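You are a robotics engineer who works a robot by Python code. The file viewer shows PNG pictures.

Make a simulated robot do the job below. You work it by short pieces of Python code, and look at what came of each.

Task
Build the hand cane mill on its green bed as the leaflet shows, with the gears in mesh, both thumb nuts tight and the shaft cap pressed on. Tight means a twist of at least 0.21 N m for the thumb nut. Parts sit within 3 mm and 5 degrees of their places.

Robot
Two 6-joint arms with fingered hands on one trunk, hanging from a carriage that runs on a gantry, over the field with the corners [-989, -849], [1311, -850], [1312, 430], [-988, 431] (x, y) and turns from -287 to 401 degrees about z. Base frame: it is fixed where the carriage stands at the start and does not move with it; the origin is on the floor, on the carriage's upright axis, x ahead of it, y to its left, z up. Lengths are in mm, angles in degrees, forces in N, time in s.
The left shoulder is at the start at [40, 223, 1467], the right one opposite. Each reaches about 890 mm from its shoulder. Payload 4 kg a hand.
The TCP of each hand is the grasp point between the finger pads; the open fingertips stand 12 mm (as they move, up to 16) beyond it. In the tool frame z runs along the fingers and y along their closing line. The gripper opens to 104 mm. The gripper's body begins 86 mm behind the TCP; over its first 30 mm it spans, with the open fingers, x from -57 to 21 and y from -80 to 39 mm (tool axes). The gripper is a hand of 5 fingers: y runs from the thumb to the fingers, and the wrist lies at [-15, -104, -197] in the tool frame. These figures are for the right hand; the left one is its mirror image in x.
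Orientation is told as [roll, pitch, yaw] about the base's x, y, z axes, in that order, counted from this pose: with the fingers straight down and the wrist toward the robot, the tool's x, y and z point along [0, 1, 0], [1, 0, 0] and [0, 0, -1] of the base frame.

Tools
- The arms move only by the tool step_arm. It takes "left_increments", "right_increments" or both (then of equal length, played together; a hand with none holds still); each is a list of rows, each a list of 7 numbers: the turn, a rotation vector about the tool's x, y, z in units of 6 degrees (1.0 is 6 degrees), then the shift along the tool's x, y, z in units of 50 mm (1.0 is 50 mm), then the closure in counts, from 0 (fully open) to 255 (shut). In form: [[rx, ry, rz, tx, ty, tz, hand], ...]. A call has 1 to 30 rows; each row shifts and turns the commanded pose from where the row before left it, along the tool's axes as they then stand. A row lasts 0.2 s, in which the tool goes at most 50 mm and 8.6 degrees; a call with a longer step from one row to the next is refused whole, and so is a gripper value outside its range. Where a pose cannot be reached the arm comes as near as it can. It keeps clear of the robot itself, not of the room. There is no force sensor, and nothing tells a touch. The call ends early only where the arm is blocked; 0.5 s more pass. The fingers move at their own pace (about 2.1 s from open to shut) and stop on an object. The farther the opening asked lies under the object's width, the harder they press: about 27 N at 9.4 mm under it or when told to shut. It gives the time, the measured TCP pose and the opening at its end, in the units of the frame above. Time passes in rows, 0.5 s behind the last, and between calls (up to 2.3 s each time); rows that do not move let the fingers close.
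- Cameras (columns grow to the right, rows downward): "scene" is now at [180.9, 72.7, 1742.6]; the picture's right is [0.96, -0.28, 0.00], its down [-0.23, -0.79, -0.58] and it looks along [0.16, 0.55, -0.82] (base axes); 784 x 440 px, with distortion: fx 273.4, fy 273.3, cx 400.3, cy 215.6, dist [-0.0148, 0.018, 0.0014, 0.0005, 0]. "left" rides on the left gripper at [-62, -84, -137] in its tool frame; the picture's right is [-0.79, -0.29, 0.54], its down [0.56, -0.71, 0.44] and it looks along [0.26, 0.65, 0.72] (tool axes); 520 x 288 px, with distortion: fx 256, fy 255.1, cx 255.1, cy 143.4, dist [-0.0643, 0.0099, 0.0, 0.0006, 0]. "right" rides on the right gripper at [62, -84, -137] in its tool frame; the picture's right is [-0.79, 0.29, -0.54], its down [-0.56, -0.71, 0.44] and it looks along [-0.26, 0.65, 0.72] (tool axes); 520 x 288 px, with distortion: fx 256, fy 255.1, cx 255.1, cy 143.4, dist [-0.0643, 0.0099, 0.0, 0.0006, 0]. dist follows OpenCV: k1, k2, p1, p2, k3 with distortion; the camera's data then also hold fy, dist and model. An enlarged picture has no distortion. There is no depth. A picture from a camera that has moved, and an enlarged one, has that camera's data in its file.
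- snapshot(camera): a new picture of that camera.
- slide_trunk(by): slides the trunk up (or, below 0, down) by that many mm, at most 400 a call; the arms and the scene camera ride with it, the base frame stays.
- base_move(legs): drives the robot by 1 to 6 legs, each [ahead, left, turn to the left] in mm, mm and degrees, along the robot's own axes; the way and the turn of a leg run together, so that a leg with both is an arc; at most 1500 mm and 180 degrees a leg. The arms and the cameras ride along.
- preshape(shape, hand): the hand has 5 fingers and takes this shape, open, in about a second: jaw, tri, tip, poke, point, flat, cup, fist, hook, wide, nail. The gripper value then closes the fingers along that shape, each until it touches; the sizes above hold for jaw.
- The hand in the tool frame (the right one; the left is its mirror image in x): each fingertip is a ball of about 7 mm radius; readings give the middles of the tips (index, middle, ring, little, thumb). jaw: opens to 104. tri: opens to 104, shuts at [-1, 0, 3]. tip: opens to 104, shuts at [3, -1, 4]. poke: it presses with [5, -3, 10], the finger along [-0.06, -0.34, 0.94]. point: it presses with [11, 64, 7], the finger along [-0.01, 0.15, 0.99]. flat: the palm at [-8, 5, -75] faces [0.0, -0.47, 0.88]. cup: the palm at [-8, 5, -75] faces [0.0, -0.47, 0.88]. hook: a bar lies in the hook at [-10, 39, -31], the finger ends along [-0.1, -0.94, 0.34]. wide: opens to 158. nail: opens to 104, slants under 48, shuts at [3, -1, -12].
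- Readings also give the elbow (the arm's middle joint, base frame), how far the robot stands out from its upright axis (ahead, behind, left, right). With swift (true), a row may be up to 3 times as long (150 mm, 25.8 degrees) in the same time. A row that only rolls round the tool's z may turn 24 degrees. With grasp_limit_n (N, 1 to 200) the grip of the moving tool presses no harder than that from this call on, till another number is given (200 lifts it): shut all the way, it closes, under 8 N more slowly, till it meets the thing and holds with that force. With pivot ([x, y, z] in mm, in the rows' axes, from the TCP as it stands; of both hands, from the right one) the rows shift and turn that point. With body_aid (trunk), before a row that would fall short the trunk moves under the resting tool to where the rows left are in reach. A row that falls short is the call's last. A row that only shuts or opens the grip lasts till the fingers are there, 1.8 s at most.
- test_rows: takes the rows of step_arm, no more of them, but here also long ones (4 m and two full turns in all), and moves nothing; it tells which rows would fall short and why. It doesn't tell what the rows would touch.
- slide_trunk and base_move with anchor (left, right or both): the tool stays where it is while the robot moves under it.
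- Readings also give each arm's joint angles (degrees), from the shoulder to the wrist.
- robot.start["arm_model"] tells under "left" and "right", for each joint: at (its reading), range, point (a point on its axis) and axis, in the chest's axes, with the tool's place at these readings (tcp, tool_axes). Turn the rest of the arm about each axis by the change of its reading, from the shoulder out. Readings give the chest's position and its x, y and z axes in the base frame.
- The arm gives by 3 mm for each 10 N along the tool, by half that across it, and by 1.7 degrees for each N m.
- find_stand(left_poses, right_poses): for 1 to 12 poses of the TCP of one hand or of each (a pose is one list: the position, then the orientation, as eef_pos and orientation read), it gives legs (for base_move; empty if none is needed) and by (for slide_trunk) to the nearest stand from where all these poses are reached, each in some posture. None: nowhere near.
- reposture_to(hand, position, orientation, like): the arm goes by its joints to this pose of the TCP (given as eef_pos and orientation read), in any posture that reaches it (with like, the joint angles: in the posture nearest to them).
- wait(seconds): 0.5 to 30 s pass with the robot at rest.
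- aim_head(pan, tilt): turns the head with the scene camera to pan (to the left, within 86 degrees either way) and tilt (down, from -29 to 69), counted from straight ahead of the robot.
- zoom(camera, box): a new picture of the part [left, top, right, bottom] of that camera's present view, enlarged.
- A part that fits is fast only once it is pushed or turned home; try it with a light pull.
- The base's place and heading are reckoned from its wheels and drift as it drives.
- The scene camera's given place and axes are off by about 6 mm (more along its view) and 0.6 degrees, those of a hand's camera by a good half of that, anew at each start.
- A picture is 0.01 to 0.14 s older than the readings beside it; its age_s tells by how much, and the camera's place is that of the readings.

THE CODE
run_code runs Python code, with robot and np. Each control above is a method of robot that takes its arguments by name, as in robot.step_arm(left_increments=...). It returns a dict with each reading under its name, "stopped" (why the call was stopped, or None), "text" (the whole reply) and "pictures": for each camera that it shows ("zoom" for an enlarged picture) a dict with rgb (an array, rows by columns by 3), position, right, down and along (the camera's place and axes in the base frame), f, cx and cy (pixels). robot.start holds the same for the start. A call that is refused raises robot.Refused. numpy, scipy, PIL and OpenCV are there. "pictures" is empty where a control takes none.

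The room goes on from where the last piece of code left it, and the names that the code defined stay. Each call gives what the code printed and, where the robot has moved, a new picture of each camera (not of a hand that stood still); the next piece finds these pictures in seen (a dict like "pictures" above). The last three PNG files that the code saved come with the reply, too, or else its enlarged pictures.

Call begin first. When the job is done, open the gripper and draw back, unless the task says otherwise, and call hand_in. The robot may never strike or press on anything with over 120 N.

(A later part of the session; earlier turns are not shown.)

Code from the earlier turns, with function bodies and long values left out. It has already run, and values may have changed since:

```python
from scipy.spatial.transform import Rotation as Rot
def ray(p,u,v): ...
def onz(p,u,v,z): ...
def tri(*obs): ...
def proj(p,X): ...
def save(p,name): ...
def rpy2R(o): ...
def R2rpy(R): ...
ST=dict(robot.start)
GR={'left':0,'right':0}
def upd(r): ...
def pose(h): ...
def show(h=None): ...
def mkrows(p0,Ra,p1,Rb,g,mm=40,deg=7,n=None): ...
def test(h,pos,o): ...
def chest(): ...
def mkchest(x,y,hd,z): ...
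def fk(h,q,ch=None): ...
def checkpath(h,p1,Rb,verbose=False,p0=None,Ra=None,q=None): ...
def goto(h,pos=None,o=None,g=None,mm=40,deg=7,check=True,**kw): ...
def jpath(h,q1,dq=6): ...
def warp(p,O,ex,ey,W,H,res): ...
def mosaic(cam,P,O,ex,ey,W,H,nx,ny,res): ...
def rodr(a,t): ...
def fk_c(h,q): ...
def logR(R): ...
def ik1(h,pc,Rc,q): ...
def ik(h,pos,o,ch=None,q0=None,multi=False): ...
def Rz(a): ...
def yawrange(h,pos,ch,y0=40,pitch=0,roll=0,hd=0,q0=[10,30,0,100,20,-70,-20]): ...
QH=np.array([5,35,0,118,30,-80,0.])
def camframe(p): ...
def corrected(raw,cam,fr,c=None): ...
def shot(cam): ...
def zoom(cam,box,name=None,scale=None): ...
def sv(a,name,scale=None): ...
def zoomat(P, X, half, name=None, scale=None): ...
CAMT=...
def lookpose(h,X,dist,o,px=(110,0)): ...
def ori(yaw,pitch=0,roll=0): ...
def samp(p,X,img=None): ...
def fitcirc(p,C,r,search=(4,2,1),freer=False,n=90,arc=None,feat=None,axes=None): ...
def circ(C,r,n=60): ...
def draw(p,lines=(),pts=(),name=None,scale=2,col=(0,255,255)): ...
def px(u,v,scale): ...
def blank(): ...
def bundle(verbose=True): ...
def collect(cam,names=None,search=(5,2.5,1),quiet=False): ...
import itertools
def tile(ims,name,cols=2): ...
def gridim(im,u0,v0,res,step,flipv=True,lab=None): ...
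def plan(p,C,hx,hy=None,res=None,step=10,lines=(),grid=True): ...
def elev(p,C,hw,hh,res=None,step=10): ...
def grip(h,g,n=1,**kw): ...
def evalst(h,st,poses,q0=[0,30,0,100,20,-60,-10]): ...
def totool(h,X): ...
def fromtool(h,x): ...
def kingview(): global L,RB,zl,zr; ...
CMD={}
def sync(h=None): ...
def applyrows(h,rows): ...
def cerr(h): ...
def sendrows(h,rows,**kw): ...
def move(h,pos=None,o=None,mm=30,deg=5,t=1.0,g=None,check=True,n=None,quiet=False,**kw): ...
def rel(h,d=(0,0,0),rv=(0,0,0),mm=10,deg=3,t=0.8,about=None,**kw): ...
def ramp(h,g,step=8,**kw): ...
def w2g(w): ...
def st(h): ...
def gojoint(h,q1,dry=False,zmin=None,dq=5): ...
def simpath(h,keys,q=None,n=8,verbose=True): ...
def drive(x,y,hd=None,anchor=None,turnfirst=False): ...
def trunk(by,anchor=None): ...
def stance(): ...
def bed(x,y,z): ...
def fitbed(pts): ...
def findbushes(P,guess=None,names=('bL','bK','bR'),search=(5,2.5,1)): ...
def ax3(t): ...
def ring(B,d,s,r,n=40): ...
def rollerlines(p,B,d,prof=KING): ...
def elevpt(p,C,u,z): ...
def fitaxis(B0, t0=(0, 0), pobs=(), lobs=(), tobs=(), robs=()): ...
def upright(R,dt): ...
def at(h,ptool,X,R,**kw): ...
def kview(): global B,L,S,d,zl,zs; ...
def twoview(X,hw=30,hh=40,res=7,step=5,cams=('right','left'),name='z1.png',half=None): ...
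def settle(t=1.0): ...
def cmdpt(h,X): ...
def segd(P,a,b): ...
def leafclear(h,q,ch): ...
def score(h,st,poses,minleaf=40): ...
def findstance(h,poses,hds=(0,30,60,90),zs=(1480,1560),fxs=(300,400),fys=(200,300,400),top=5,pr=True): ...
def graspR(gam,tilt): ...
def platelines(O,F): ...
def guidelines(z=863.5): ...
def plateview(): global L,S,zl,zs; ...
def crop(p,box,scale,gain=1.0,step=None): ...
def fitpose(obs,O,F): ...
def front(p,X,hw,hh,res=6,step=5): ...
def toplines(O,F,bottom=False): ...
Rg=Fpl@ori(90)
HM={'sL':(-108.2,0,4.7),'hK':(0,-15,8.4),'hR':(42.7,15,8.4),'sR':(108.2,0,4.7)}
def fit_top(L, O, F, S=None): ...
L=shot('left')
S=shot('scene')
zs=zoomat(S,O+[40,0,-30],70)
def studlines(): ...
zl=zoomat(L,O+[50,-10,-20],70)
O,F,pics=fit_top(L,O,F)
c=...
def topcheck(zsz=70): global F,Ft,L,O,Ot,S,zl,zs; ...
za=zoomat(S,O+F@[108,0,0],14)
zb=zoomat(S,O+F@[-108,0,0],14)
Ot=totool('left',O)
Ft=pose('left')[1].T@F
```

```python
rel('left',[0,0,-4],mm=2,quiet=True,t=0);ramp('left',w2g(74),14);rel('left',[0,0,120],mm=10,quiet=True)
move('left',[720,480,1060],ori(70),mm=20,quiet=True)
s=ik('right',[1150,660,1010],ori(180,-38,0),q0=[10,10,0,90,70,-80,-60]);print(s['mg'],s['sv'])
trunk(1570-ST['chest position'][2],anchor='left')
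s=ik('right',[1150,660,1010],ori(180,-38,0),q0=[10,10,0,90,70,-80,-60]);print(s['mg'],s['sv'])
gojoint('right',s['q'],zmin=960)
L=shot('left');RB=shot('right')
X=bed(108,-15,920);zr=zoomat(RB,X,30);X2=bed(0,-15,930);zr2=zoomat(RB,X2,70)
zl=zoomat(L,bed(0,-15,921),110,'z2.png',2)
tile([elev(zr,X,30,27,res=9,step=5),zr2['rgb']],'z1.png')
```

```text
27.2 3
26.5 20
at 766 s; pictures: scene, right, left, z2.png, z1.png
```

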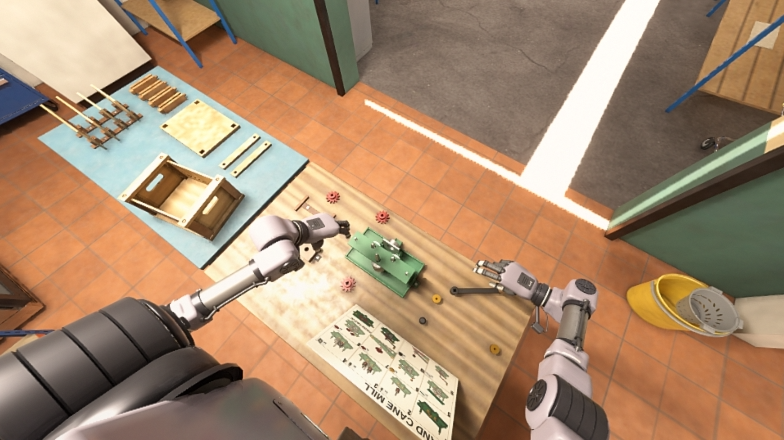

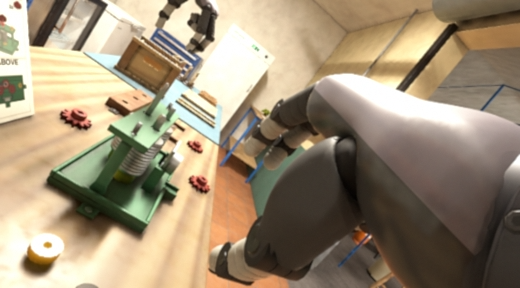

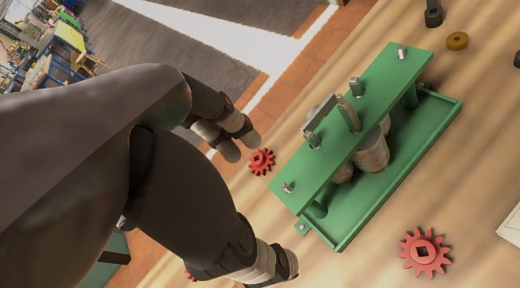

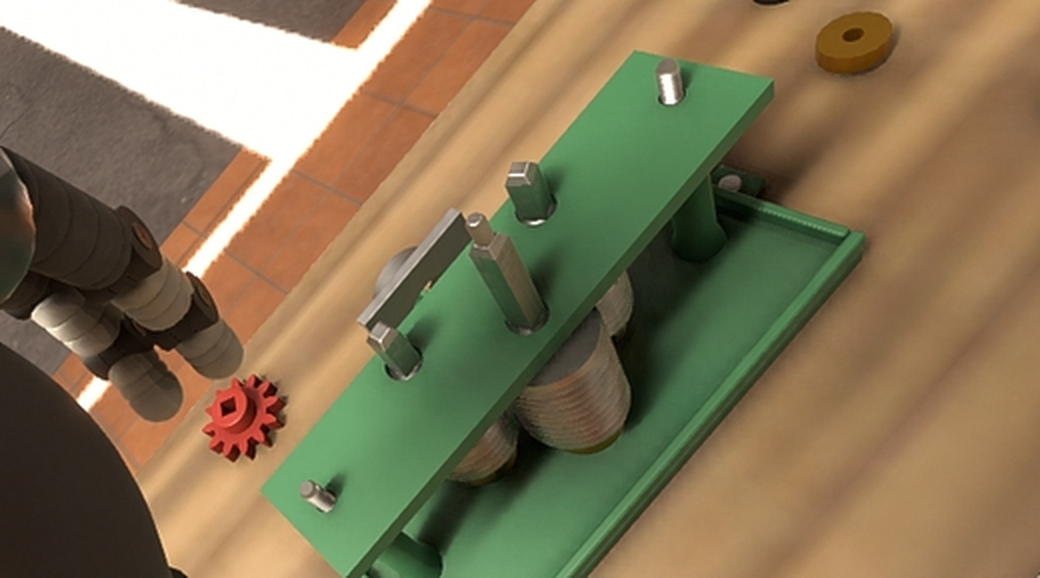

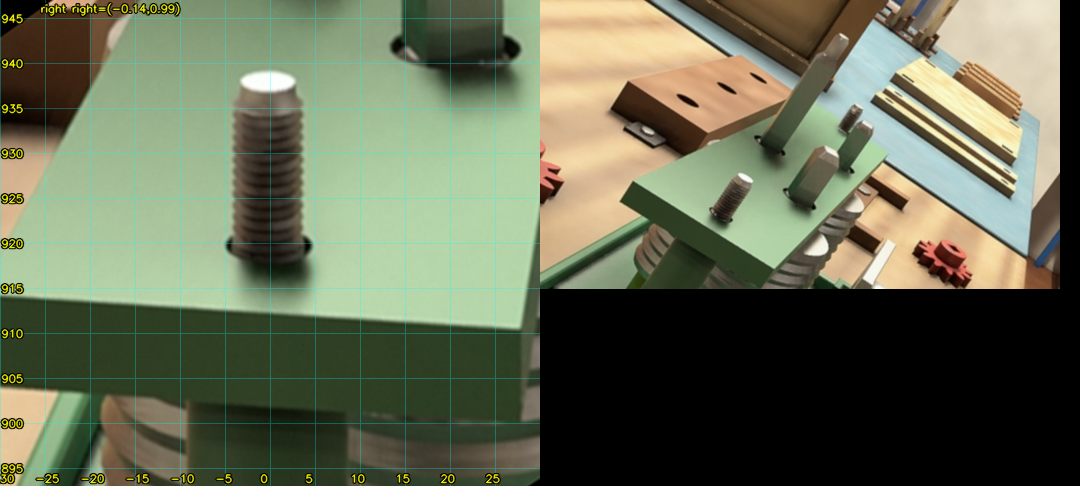

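```python
N1=np.array([1068.6,556.9,817.5]);zr=zoomat(RB,N1+[0,0,-8],22);a=elev(zr,N1+[0,0,-8],22,16,res=12,step=2)
move('left',[640,520,1150],ori(70),mm=25,quiet=True)
move('right',[1280,540,1020],ori(120),mm=25,quiet=True)
trunk(1500-ST['chest position'][2])
S=shot('scene');N2=np.array([1316,527,817.5]);c=fitcirc(zoomat(S,N2,30),N2,14.8,search=(4,2,1),freer=True);print(c)
Rg=ori(110)
move('right',[c[0][0],c[0][1],870],Rg,mm=15,quiet=True);grip('right',w2g(48),2);settle();st('right')
RB=shot('right');zr=zoomat(RB,N2,30);c=fitcirc(zr,c[0],14.8,search=(4,2,1),freer=True);print(c,totool('right',c[0]))
tile([a,plan(zr,c[0],22,step=5,res=9,lines=[circ(c[0],c[1])])],'z1.png')
```

```text
1 [-36.2  43.3   0.  124.5  31.1 -44.    4.9] 0.0 [ 602.5   88.3 1348. ]
2 [-39.4  55.1   0.  124.9  31.9 -38.   14.9] 0.0 [ 556.4  110.5 1396.5]
3 [-50.7  76.    0.  121.9  17.3 -22.3  45. ] 0.0 [ 504.9  167.4 1491.9]
4 [-46.3  77.7   0.  125.9  43.7 -25.8  22.8] 72.3 [ 495.   225.8 1540.4]
Traceback (most recent call last):
  File "code113", line 3, in <module>
    move('left',[640,520,1150],ori(70),mm=25,quiet=True)
    ~~~~^^^^^^^^^^^^^^^^^^^^^^^^^^^^^^^^^^^^^^^^^^^^^^^^
  File "code44", line 27, in move
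    checkpath(h,p1,Rb,True);raise RuntimeError('path not ok')
                            ^^^^^^^^^^^^^^^^^^^^^^^^^^^^^^^^^
RuntimeError: path not ok
at 766 s; pictures: 1128_zoom.png
```

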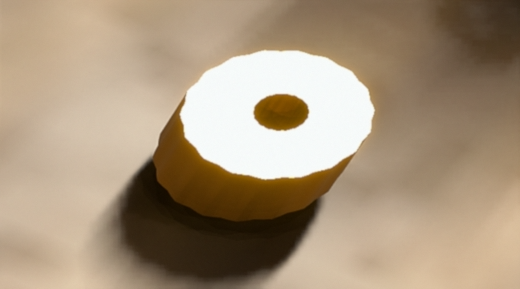

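```python
gojoint('left',QH,zmin=1040)
move('right',[1280,540,1020],ori(120),mm=25,quiet=True)
trunk(1500-ST['chest position'][2])
S=shot('scene');N2=np.array([1316,527,817.5]);c=fitcirc(zoomat(S,N2,30),N2,14.8,search=(4,2,1),freer=True);print(c)
Rg=ori(110)
move('right',[c[0][0],c[0][1],870],Rg,mm=15,quiet=True);grip('right',w2g(48),2);settle();st('right')
RB=shot('right');zr=zoomat(RB,N2,30);c=fitcirc(zr,c[0],14.8,search=(4,2,1),freer=True);print(c,totool('right',c[0]))
tile([a,plan(zr,c[0],22,step=5,res=9,lines=[circ(c[0],c[1])])],'z1.png')
```

```text
(array([1316.7,  527.5,  817.5]), np.float64(14.870317267483676), 0.9444444444444444)
right [1316.3, 525.0, 869.4] [-0.2, -0.1, 110.1] w 48.0 err [-0.4 -2.5 -0.6] [ 0.2 -0.2  0.1] tips [[8.5, 31.3, 3.7], [-9.8, 31.5, 4.3], [0.4, -31.9, 2.6]]
(array([1316.6,  528. ,  817.5]), np.float64(14.953739867551795), 0.8666666666666667) [-1.1  2.6 51.9]
at 782 s; pictures: scene, right, left, z1.png
```

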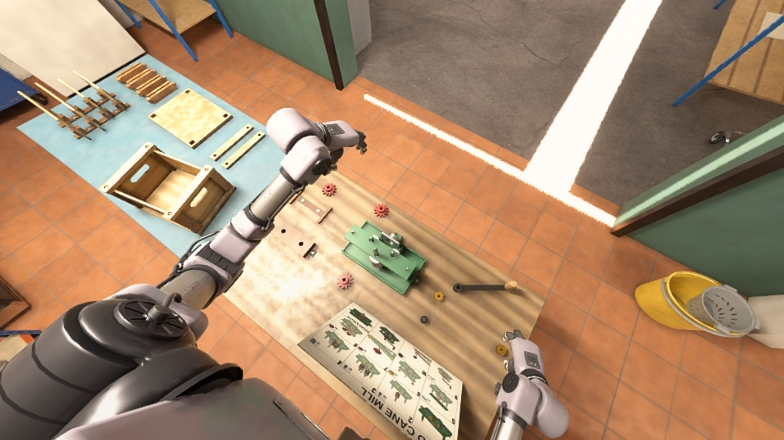

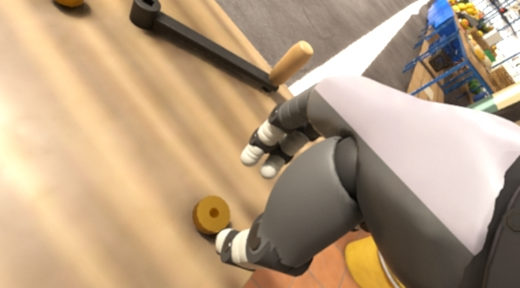

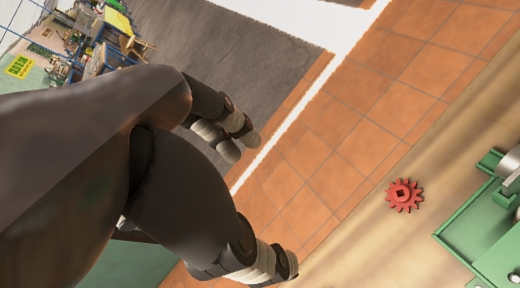

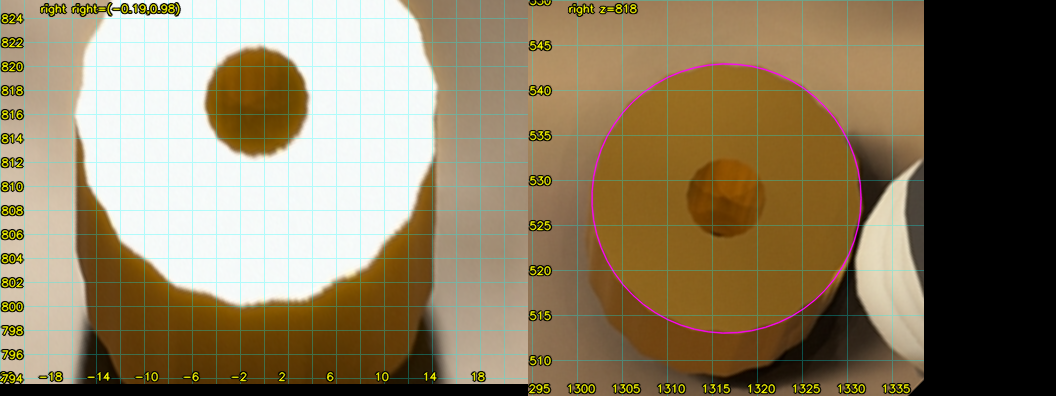

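```python
def pick(h,X,z,R,w,toolxy,limit=200,lift=25,pre=12):
    P=np.array(X,float)-R@np.r_[toolxy,0];P[2]=z
    move(h,P+[0,0,pre+8],R,mm=10,t=0,quiet=True);move(h,P,R,mm=4,quiet=True);st(h)
    ramp(h,w2g(w+5),10);ramp(h,w2g(w-6),4);grip(h,255,4,grasp_limit_n=limit);settle(.5);st(h)
    rel(h,[0,0,lift],mm=5,quiet=True);st(h)
pick('right',cmdpt('right',c[0]),815,Rg,30,(-0.3,0),limit=12)
def nutfit(h,zt=-2.5,r=15):
    P=shot(h);X=fromtool(h,[-0.3 if h=='right' else 0.8,0,zt]);zq=zoomat(P,X,22);R=pose(h)[1]
    c=fitcirc(zq,X,4.3,search=(2.5,1.2),freer=True,axes=(R[:,0],R[:,1]));print('hole',totool(h,c[0]),round(c[1],2),round(c[2],2))
    return zq,c
zq,c=nutfit('right');draw(zq,[circ(c[0],c[1]),circ(c[0],15)],name='z1.png',scale=2)
```

```text
right [1316.9, 529.9, 814.1] [-0.2, -0.1, 110.1] w 48.0 err [ 0.3 -0.3 -0.9] [ 0.2 -0.2  0.1] tips [[8.5, 31.3, 3.7], [-9.8, 31.5, 4.3], [0.4, -31.9, 2.6]]
right [1316.7, 529.9, 814.1] [-0.2, -0.1, 110.1] w 21.4 err [ 0.1 -0.3 -0.9] [ 0.2 -0.2  0.1] tips [[7.0, 19.6, 5.7], [-10.6, 16.7, 3.2], [-0.2, -19.0, 3.1]]
right [1316.5, 530.6, 840.4] [-0.2, 0.0, 110.1] w 21.9 err [-0.1  0.4  0.4] [ 0.1 -0.2  0.1] tips [[7.6, 18.8, 3.9], [-10.6, 16.4, 2.9], [-0.2, -19.0, 3.1]]
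hole [-0.1 -1.  -2.5] 3.01 0.33
at 793 s; pictures: scene, right, z1.png
```

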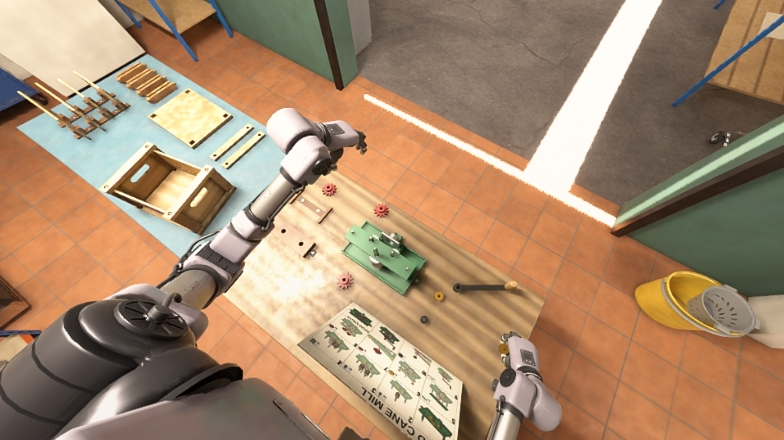

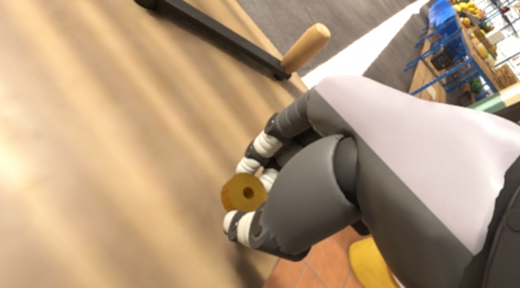

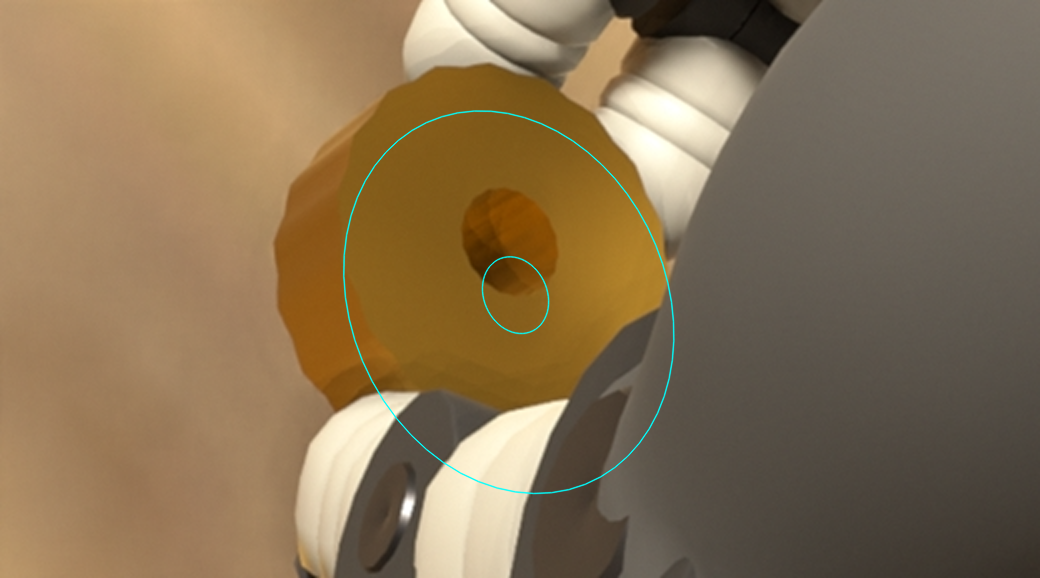

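```python
move('right',[1320,540,950],Rg,mm=15,quiet=True);trunk(110);st('right')
assert ST['right_eef_pos'][2]>1030
drive(660,190,90)
upd(robot.aim_head(pan=-35,tilt=66));settle()
trunk(1540-ST['chest position'][2],anchor='right')
SR=bed(108,-15,938);SL=bed(-108,-15,938)
print(yawrange('right',SR,chest(),hd=90),[round(leafclear('right',ik('right',SR,ori(y),q0=[-10,20,0,100,30,-60,-30])['q'],chest())) for y in(200,150,90,30,0)])
def observer(h,X,xs,ys,zs_,yaws,pitches=(-45,-35,-25),rolls=(0,),key=None,show_=3):
    best=[]
    for yw,pt,rl,x,y,z in itertools.product(yaws,pitches,rolls,xs,ys,zs_):
        p=np.array([x,y,z]);R=ori(yw,pt,rl);c,Rc=CAMT[h];v=(R@Rc).T@(X-(p+R@c));uv=(255+256*v[0]/v[2],143+256*v[1]/v[2])
        uu=uv[0] if h=='left' else 510-uv[0]
        if not(310<uu<470 and 50<uv[1]<230): continue
        s=ik(h,p,R,q0=[10,20,0,70,70,-80,-60])
        if s['e']<1 and s['mg']>8 and s['sv']>25: best.append(dict(cam=(p+R@c).round(),p=p,o=(yw,pt,rl),uv=np.round(uv),q=s['q'].round(),mg=s['mg']))
    best.sort(key=key or(lambda a:-a['mg']))
    for b in best[:show_]: print(b)
    return best
ob=observer('left',SR,(560,600),(680,740),(940,980),(-20,-5,10),key=lambda a:a['cam'][2]-a['cam'][1]*.5)
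```

```text
right [1318.2, 539.8, 1061.2] [-0.2, 0.0, 110.1] w 21.9 err [0. 0. 0.] [0. 0. 0.] tips [[7.6, 18.8, 3.9], [-10.6, 16.4, 2.9], [-0.2, -19.0, 3.1]]
base [663.4, 186.8, 89.9] chest [661.9, 187.2, 1611.0]
[-150, 130] [104, 88, 69, 79, 84]
{'cam': array([ 457.,  592., 1017.]), 'p': array([600, 680, 980]), 'o': (10, -45, 0), 'uv': array([392.,  86.]), 'q': array([  27.,    5.,    0.,   41.,   89.,  -81., -112.]), 'mg': np.float64(27.6)}
{'cam': array([ 426.,  593., 1044.]), 'p': array([560, 680, 980]), 'o': (10, -35, 0), 'uv': array([369.,  56.]), 'q': array([  21.,    6.,    0.,   57.,   80.,  -80., -100.]), 'mg': np.float64(29.4)}
{'cam': array([ 466.,  593., 1044.]), 'p': array([600, 680, 980]), 'o': (10, -35, 0), 'uv': array([373.,  59.]), 'q': array([ 20.,   2.,   0.,  59.,  76., -78., -98.]), 'mg': np.float64(25.1)}
at 809 s; pictures: scene, right, left
```

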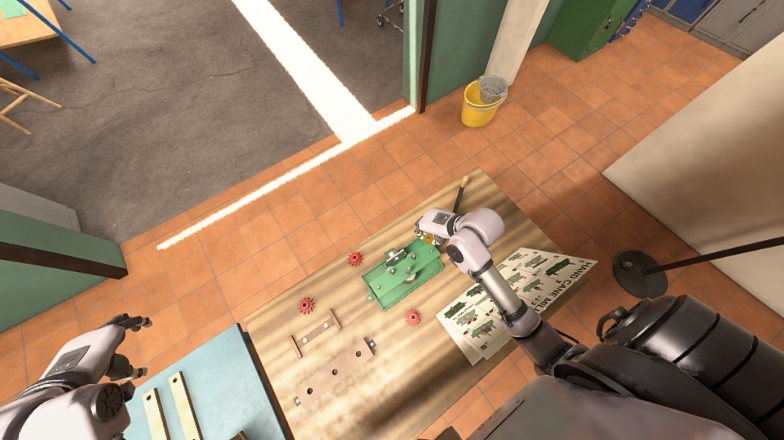

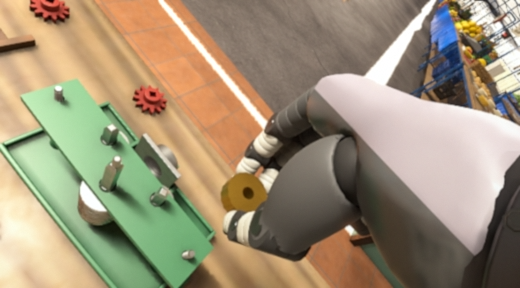

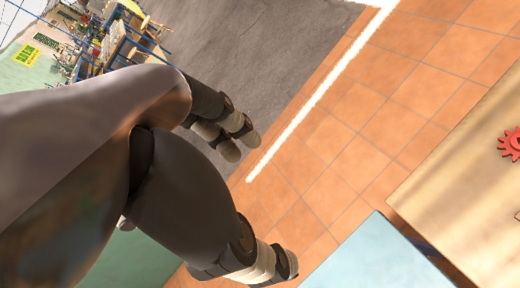

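```python
gojoint('left',ob[0]['q'],zmin=940)
ims=[];Ls={};
for yw in(90,180):
    move('right',SR+[0,0,35],ori(yw),mm=15,deg=6,quiet=True)
    L=shot('left');zl=zoomat(L,SR+[0,0,20],30);Ls[yw]=(zl,pose('right'));print(cerr('right'))
    ims.append(elev(zl,SR+[0,0,18],26,28,res=11,step=2))
tile(ims,'z1.png')
```

```text
(array([ 1.6,  0.4, -1.3]), array([0.2, 0.1, 0.3]))
(array([ 1.3,  0.6, -1.4]), array([ 0.2,  0.2, -0.2]))
at 823 s; pictures: scene, right, left, z1.png
```

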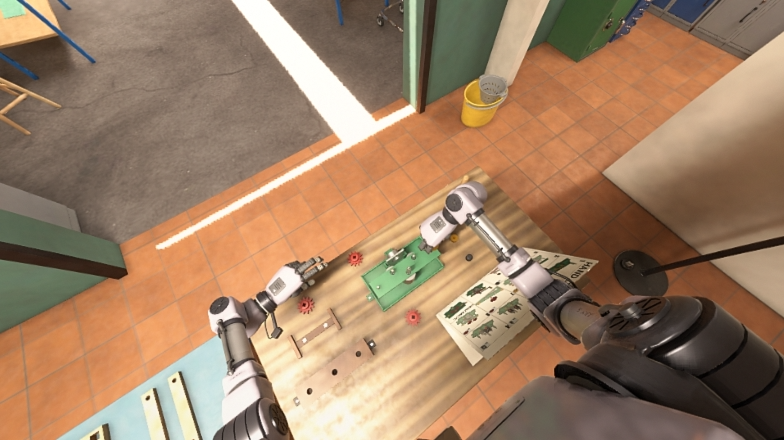

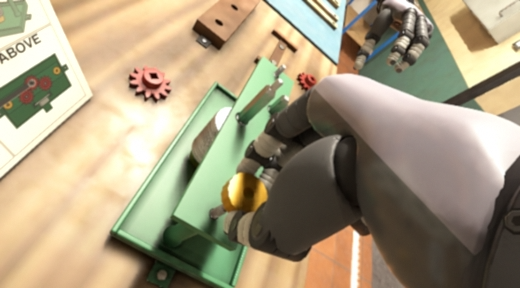

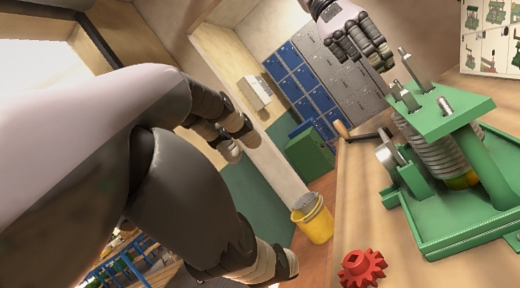

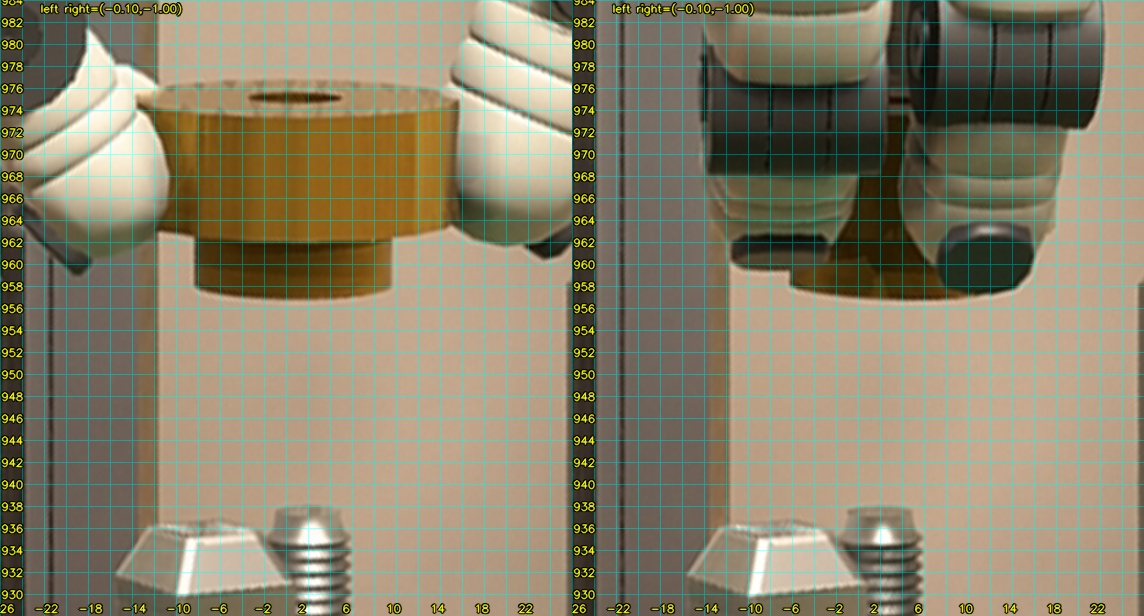

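```python
RB=shot('right');p_,R_=pose('right')
for zt in(-2,-4,-6):
    X=fromtool('right',[-0.5,2,zt]);zq=zoomat(RB,X,22)
    c=fitcirc(zq,X,4.3,search=(3,1.5,.8),freer=True,axes=(R_[:,0],R_[:,1]));c2=fitcirc(zq,c[0],15,search=(1.2,.8),freer=True,axes=(R_[:,0],R_[:,1]));print(zt,totool('right',c[0]),round(c[1],2),round(c[2],2),totool('right',c2[0]),round(c2[1],2))
zs=zoomat(RB,SR,20);c=fitcirc(zs,SR,3,search=(3,1.5,.8),freer=True);print('stud',c,totool('right',c[0]))
tile([plan(zs,SR,12,step=2,res=14,lines=[circ(c[0],c[1])])],'z1.png',1)
```

```text
-2 [-1.1  3.1 -2. ] 5.52 0.44 [-0.1  3.6 -2. ] 15.36
-4 [-0.   0.8 -4. ] 6.09 0.49 [ 0.7  2.3 -4. ] 15.15
-6 [-0.9  3.7 -6. ] 4.56 0.41 [-1.5  3.9 -6. ] 14.61
stud (array([939.3, 550.5, 938. ]), np.float64(1.6074788532232434), 0.6444444444444445) [ 0.3  1.4 33.6]
at 823 s; pictures: z1.png
```

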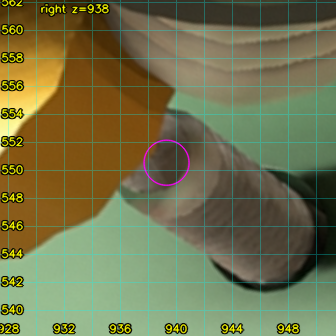

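```python
def toolplan(p,h,C,hw,res=12,step=2,lines=()):
    pp,R=p['tool'];C=np.array(C,float);O=pp+R@(C+[-hw,hw,0]);im,m=warp(p,O,R[:,0],-R[:,1],2*hw,2*hw,res)
    return gridim(im,C[0]-hw,C[1]+hw,res,step,lab='tool z=%.0f'%C[2])
ims=[];ims2=[]
for yw in(180,90,0):
    move('right',SR+[0,0,50],ori(yw),mm=15,deg=7,quiet=True)
    L=shot('left');zl=zoomat(L,SR+[0,0,30],30);print(cerr('right'))
    ims2.append(elev(zl,SR+[0,0,42],16,14,res=12,step=2))
    RB=shot('right');zq=zoomat(RB,fromtool('right',[0,0,60]),20);ims.append(toolplan(zq,'right',[0,0,68],14))
zq=zoomat(RB,fromtool('right',[0,0,-2]),20);ims.append(toolplan(zq,'right',[0,0,-2],16))
tile(ims+ims2,'z1.png',4)
```

```text
(array([ 1.6,  0.4, -2.4]), array([ 0.2,  0.3, -0.2]))
(array([ 0.8,  1.5, -2.1]), array([0.1, 0.4, 0.2]))
!! None ["right hand out of reach, approached as far as the arm can: row 7 (row 7: the arm would meet the robot's body; short by 1.0 mm and 7.0 degrees)"]
err (array([ 0. ,  0.4, -2.8]), array([ 0.1,  0.1, 48.7]))
Traceback (most recent call last):
  File "code119", line 7, in <module>
    move('right',SR+[0,0,50],ori(yw),mm=15,deg=7,quiet=True)
    ~~~~^^^^^^^^^^^^^^^^^^^^^^^^^^^^^^^^^^^^^^^^^^^^^^^^^^^^
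  File "code44", line 29, in move
    r=sendrows(h,mkrows(p0,Ra,p1,Rb,GR[h],mm,deg,n),**kw)
  File "code44", line 18, in sendrows
    print('!!',r.get('stopped'),extra);settle();print('err',cerr(h));sync(h);raise RuntimeError('row fell short')
                                                                             ^^^^^^^^^^^^^^^^^^^^^^^^^^^^^^^^^^^^
RuntimeError: row fell short
at 831 s; pictures: scene, right, 1188_zoom.png, 1192_zoom.png, 1194_zoom.png
```

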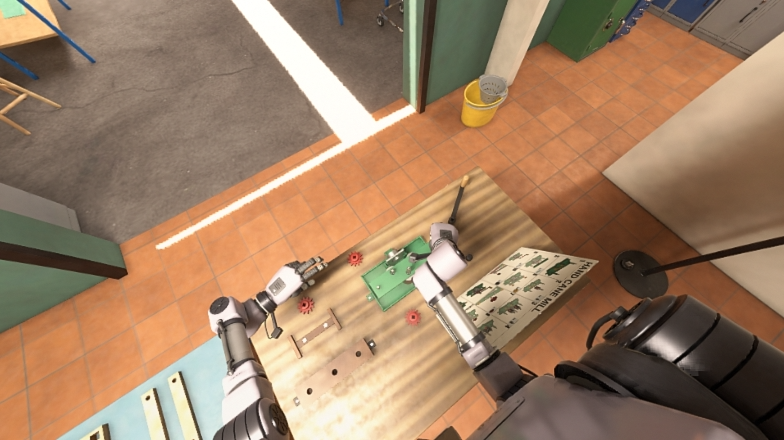

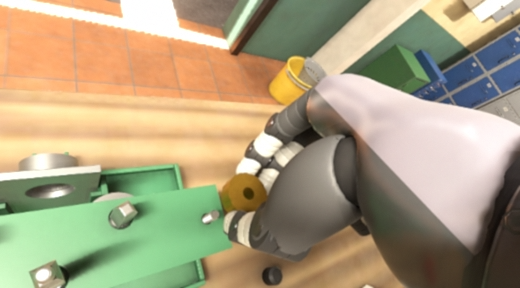

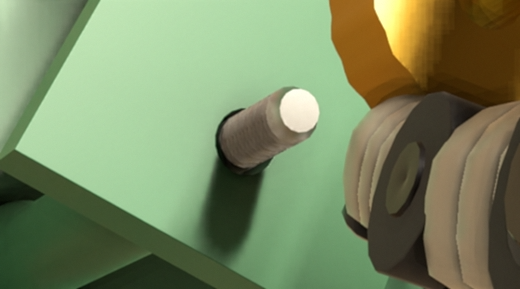

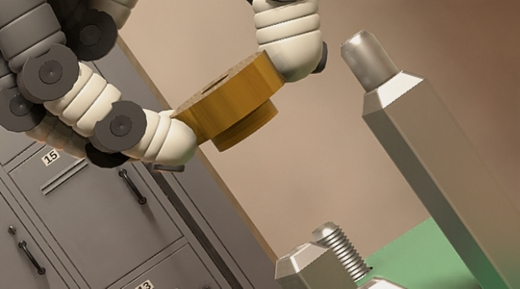

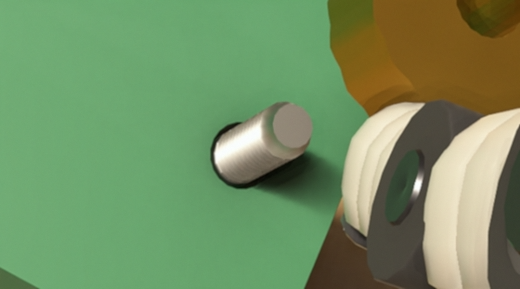

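```python
L=shot('left');zl=zoomat(L,SR+[0,0,30],30);ims2.append(elev(zl,SR+[0,0,42],16,14,res=12,step=2))
RB=shot('right');zq=zoomat(RB,fromtool('right',[0,0,60]),20);ims.append(toolplan(zq,'right',[0,0,68],14))
zq=zoomat(RB,fromtool('right',[0,0,-2]),20);ims.append(toolplan(zq,'right',[0,0,-2],16))
st('right');tile(ims+ims2,'z1.png',4)
```

```text
right [939.5, 550.5, 985.2] [0.1, 0.1, 48.7] w 21.9 err [0. 0. 0.] [0. 0. 0.] tips [[7.6, 18.8, 3.9], [-10.6, 16.4, 2.9], [-0.4, -19.3, 3.3]]
at 831 s; pictures: z1.png
```

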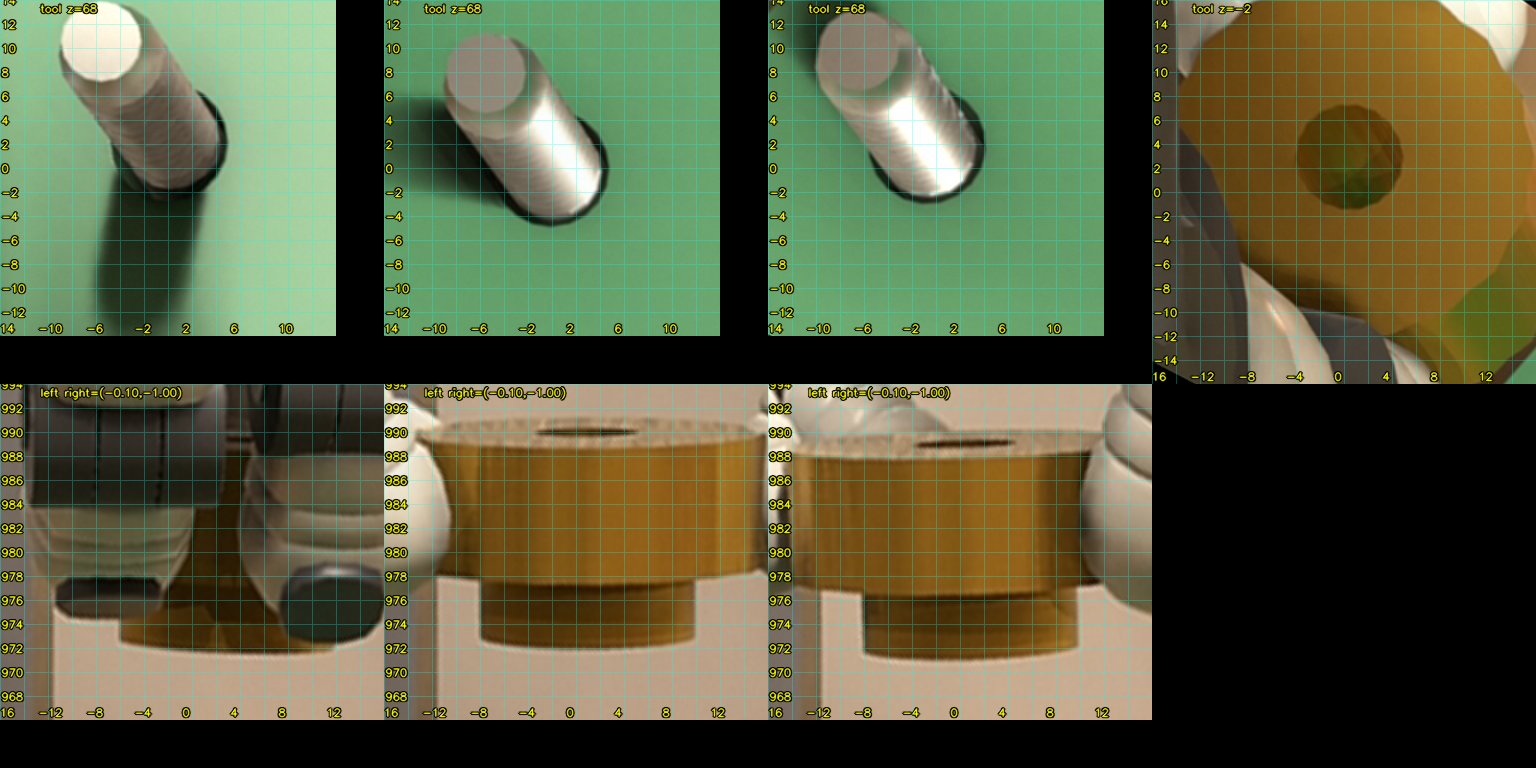

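```python
def canturn(h,X,nt,y0,y1,n=12):
    p0,Ra=CMD[h];rows=[];P=[(p0,Ra)]+[(np.array(X)-ori(y)@nt,ori(y)) for y in np.linspace(y0,y1,n)]
    for a,b in zip(P[:-1],P[1:]): rows+=mkrows(a[0],a[1],b[0],b[1],GR[h],n=1)
    print(robot.test_rows(**{h+'_increments':rows})['text'].split('\n')[0])
def turn(h,X,nt,y1,dz=0,step=6,t=0.8,**kw):
    p0,Ra=CMD[h];y0=YAW[h];X0=p0+Ra@nt;X=X0 if X is None else np.array(X,float)
    n=max(1,int(np.ceil(abs(y1-y0)/step)));P=[(p0,Ra)]
    for i in range(1,n+1):
        R=Rz((y1-y0)*i/n)@Ra;P.append((X0+(X-X0)*i/n+[0,0,dz*i/n]-R@nt,R))
    rows=[]
    for a,b in zip(P[:-1],P[1:]): rows+=mkrows(a[0],a[1],b[0],b[1],GR[h],n=1)
    YAW[h]=y1;r=sendrows(h,rows,**kw)
    if t: settle(t)
    return r
YAW={'right':50,'left':0}
nt=np.array([1.7,0.3,13.7]);SRc=np.array([939.2,549.4,937.7])
move('right',SRc+[0,0,30]-ori(50)@nt,ori(50),mm=5,t=0,quiet=True)
canturn('right',SRc,nt,60,200)
turn('right',None,nt,190,step=8,t=0);rel('right',[0,0,-27],mm=4,quiet=True);st('right')
def nutview(X=None,hw=22,hh=20):
    X=SR if X is None else X
    L=shot('left');zl=zoomat(L,X+[0,0,2],26);RB=shot('right');zq=zoomat(RB,fromtool('right',[0,0,12]),26)
    tile([elev(zl,X+[0,0,2],hw,hh,res=11,step=2),toolplan(zq,'right',[0,0,RB['tool'][0][2]-920],20,res=11)],'z1.png')
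nutview()
```

```text
every row is in reach
right [940.8, 552.1, 954.2] [-0.5, 0.2, -170.1] w 21.2 err [ 1.6  1.  -0.2] [ 0.5 -0.1 -0.1] tips [[7.6, 18.8, 3.9], [-10.6, 16.4, 2.9], [0.4, -18.6, 3.2]]
at 838 s; pictures: scene, right, z1.png
```

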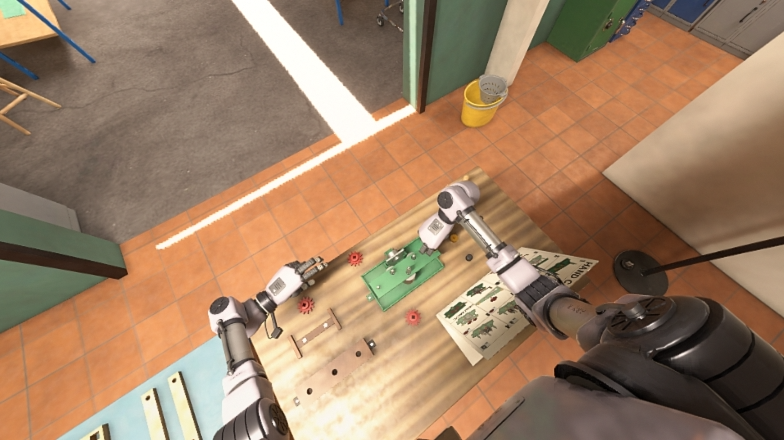

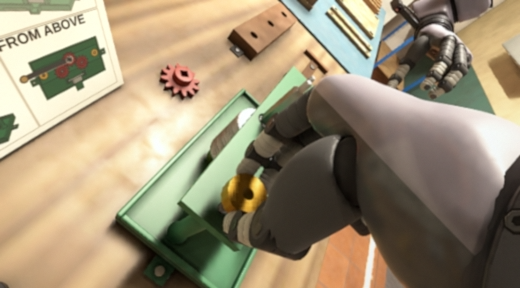

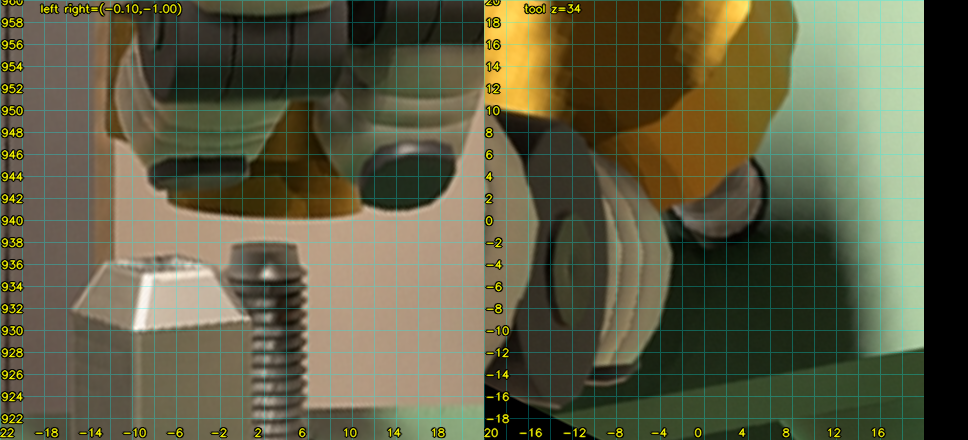

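```python
rel('right',[0,0,-8],mm=1.5,quiet=True);st('right');nutview()
```

```text
right [940.3, 551.6, 948.7] [-0.5, 0.2, -170.1] w 21.2 err [1.1 0.5 2.3] [ 0.5 -0.1 -0.1] tips [[7.6, 18.8, 3.9], [-10.6, 16.4, 2.9], [0.7, -19.5, 2.7]]
at 841 s; pictures: scene, right, z1.png
```

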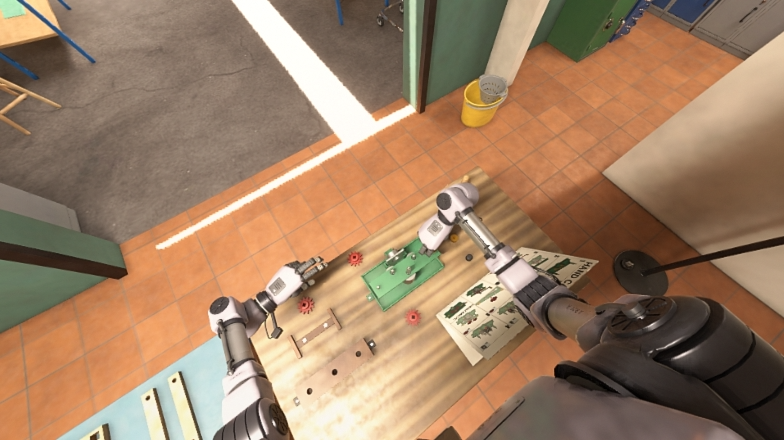

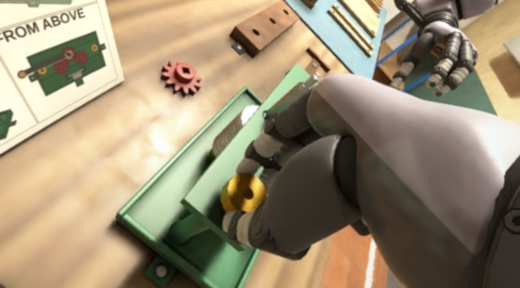

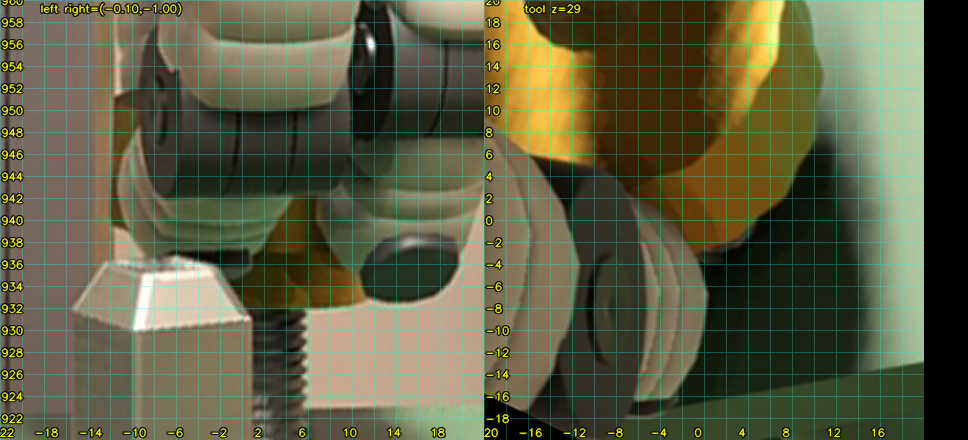

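```python
def sideimg(X,hw=20,hh=17,dz=-3,cam='left',res=10):
    P=shot(cam);return elev(zoomat(P,X+[0,0,dz],26),X+[0,0,dz],hw,hh,res=res,step=2)
ims=[]
for i in range(3):
    rel('right',[0,0,-3],mm=1.5,quiet=True);st('right');ims.append(sideimg(SR))
tile(ims,'z1.png',3)
```

```text
right [940.7, 550.7, 944.8] [-0.5, 0.2, -170.1] w 21.4 err [ 1.5 -0.4  1.4] [ 0.5 -0.1 -0.1] tips [[7.6, 18.8, 3.9], [-9.7, 16.8, 3.0], [-0.2, -19.2, 2.2]]
right [939.5, 551.2, 942.5] [-0.5, 0.2, -170.1] w 21.0 err [0.3 0.1 2.1] [ 0.5 -0.1 -0.1] tips [[7.6, 18.8, 3.9], [-9.7, 16.8, 3.0], [-0.2, -19.2, 2.2]]
right [940.7, 551.0, 938.6] [-0.5, 0.1, -170.1] w 21.1 err [ 1.5 -0.1  1.2] [ 0.5 -0.  -0.1] tips [[7.6, 18.8, 3.9], [-9.7, 16.8, 3.0], [-0.2, -19.2, 2.2]]
at 845 s; pictures: scene, right, z1.png
```

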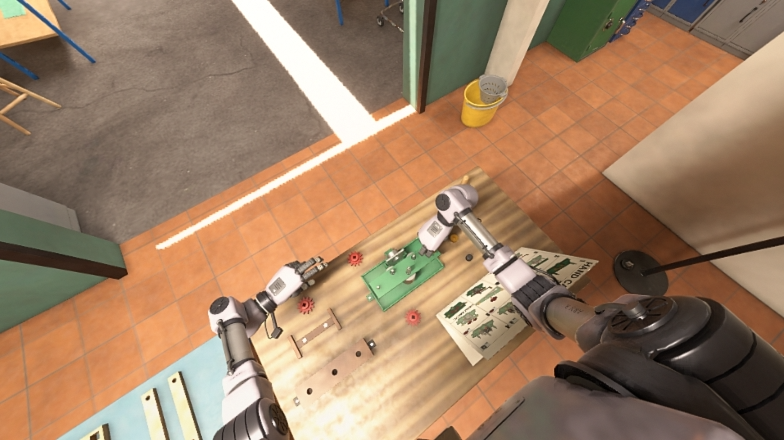

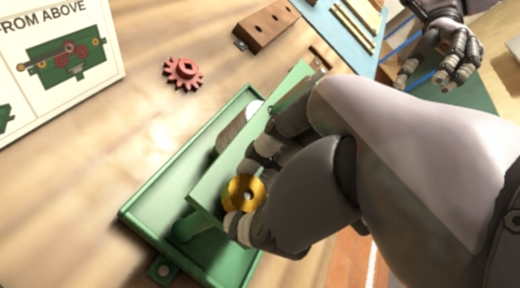

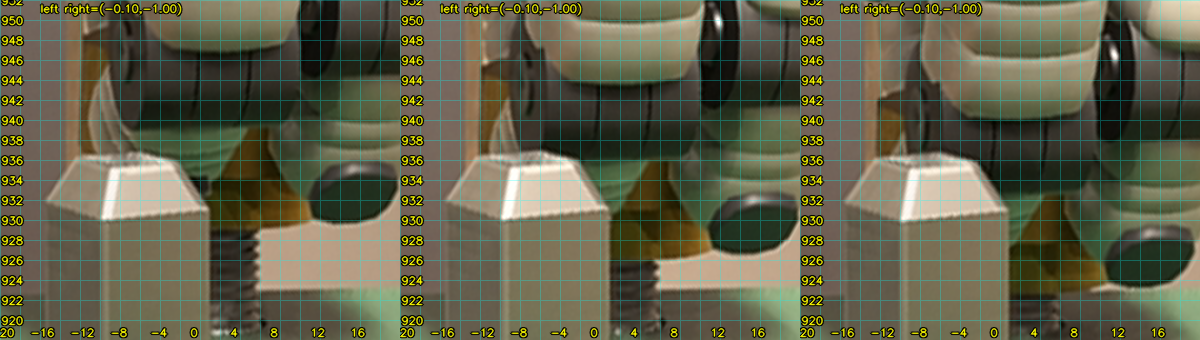

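```python
ims=[]
for i in range(2):
    rel('right',[0,0,-1.5],mm=0.75,quiet=True);st('right');ims.append(sideimg(SR,hw=16,hh=12,dz=-12,res=16))
tile(ims,'z1.png',3)
```

```text
right [940.2, 551.6, 937.3] [-0.5, 0.1, -170.1] w 20.9 err [1.  0.5 1.4] [ 0.5 -0.  -0.1] tips [[7.6, 18.8, 3.9], [-9.7, 16.8, 3.0], [-0.2, -19.2, 2.2]]
right [940.2, 551.8, 936.9] [-0.5, 0.1, -170.1] w 21.0 err [1.  0.7 2.5] [ 0.5 -0.  -0.1] tips [[7.6, 18.8, 3.9], [-9.6, 16.6, 3.1], [-0.2, -19.2, 2.2]]
at 848 s; pictures: scene, z1.png
```

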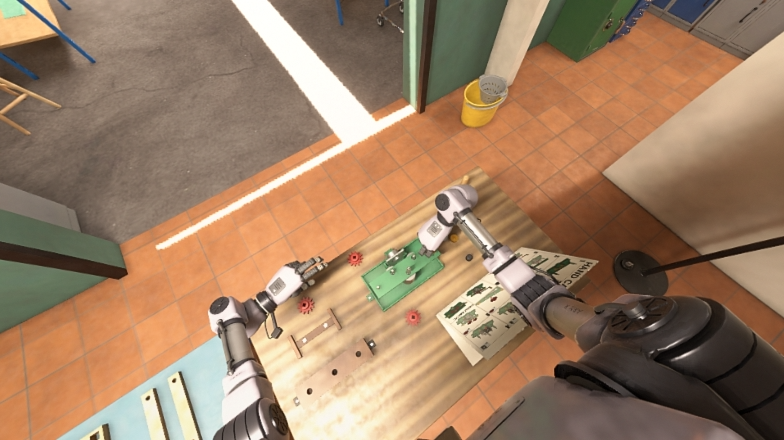

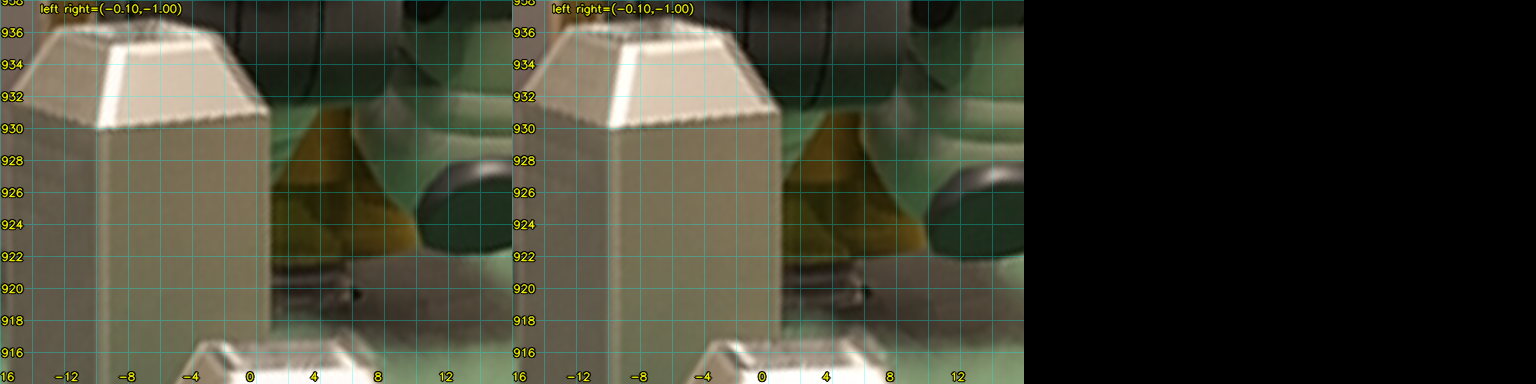

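```python
def handimg(h='right',hw=18,res=10):
    P=shot(h);zq=zoomat(P,fromtool(h,[0,0,-2]),22);return toolplan(zq,h,[0.5,2.5,-2] if h=='right' else [0,0,-2],hw,res=res,step=100)
a=handimg()
canturn('right',CMD['right'][0]+CMD['right'][1]@nt,nt,190,62)
turn('right',None,nt,65,dz=-0.3,step=5);st('right')
tile([a,handimg(),sideimg(SR,hw=18,hh=13,dz=-8,res=14)],'z1.png',3)
```

```text
every row is in reach
right [940.8, 549.5, 937.1] [0.2, -0.4, 64.8] w 22.2 err [0.2 1.1 3. ] [ 0.4  0.  -0.2] tips [[7.6, 18.8, 3.9], [-9.6, 16.6, 3.1], [-0.3, -20.4, 3.2]]
at 854 s; pictures: scene, right, z1.png
```

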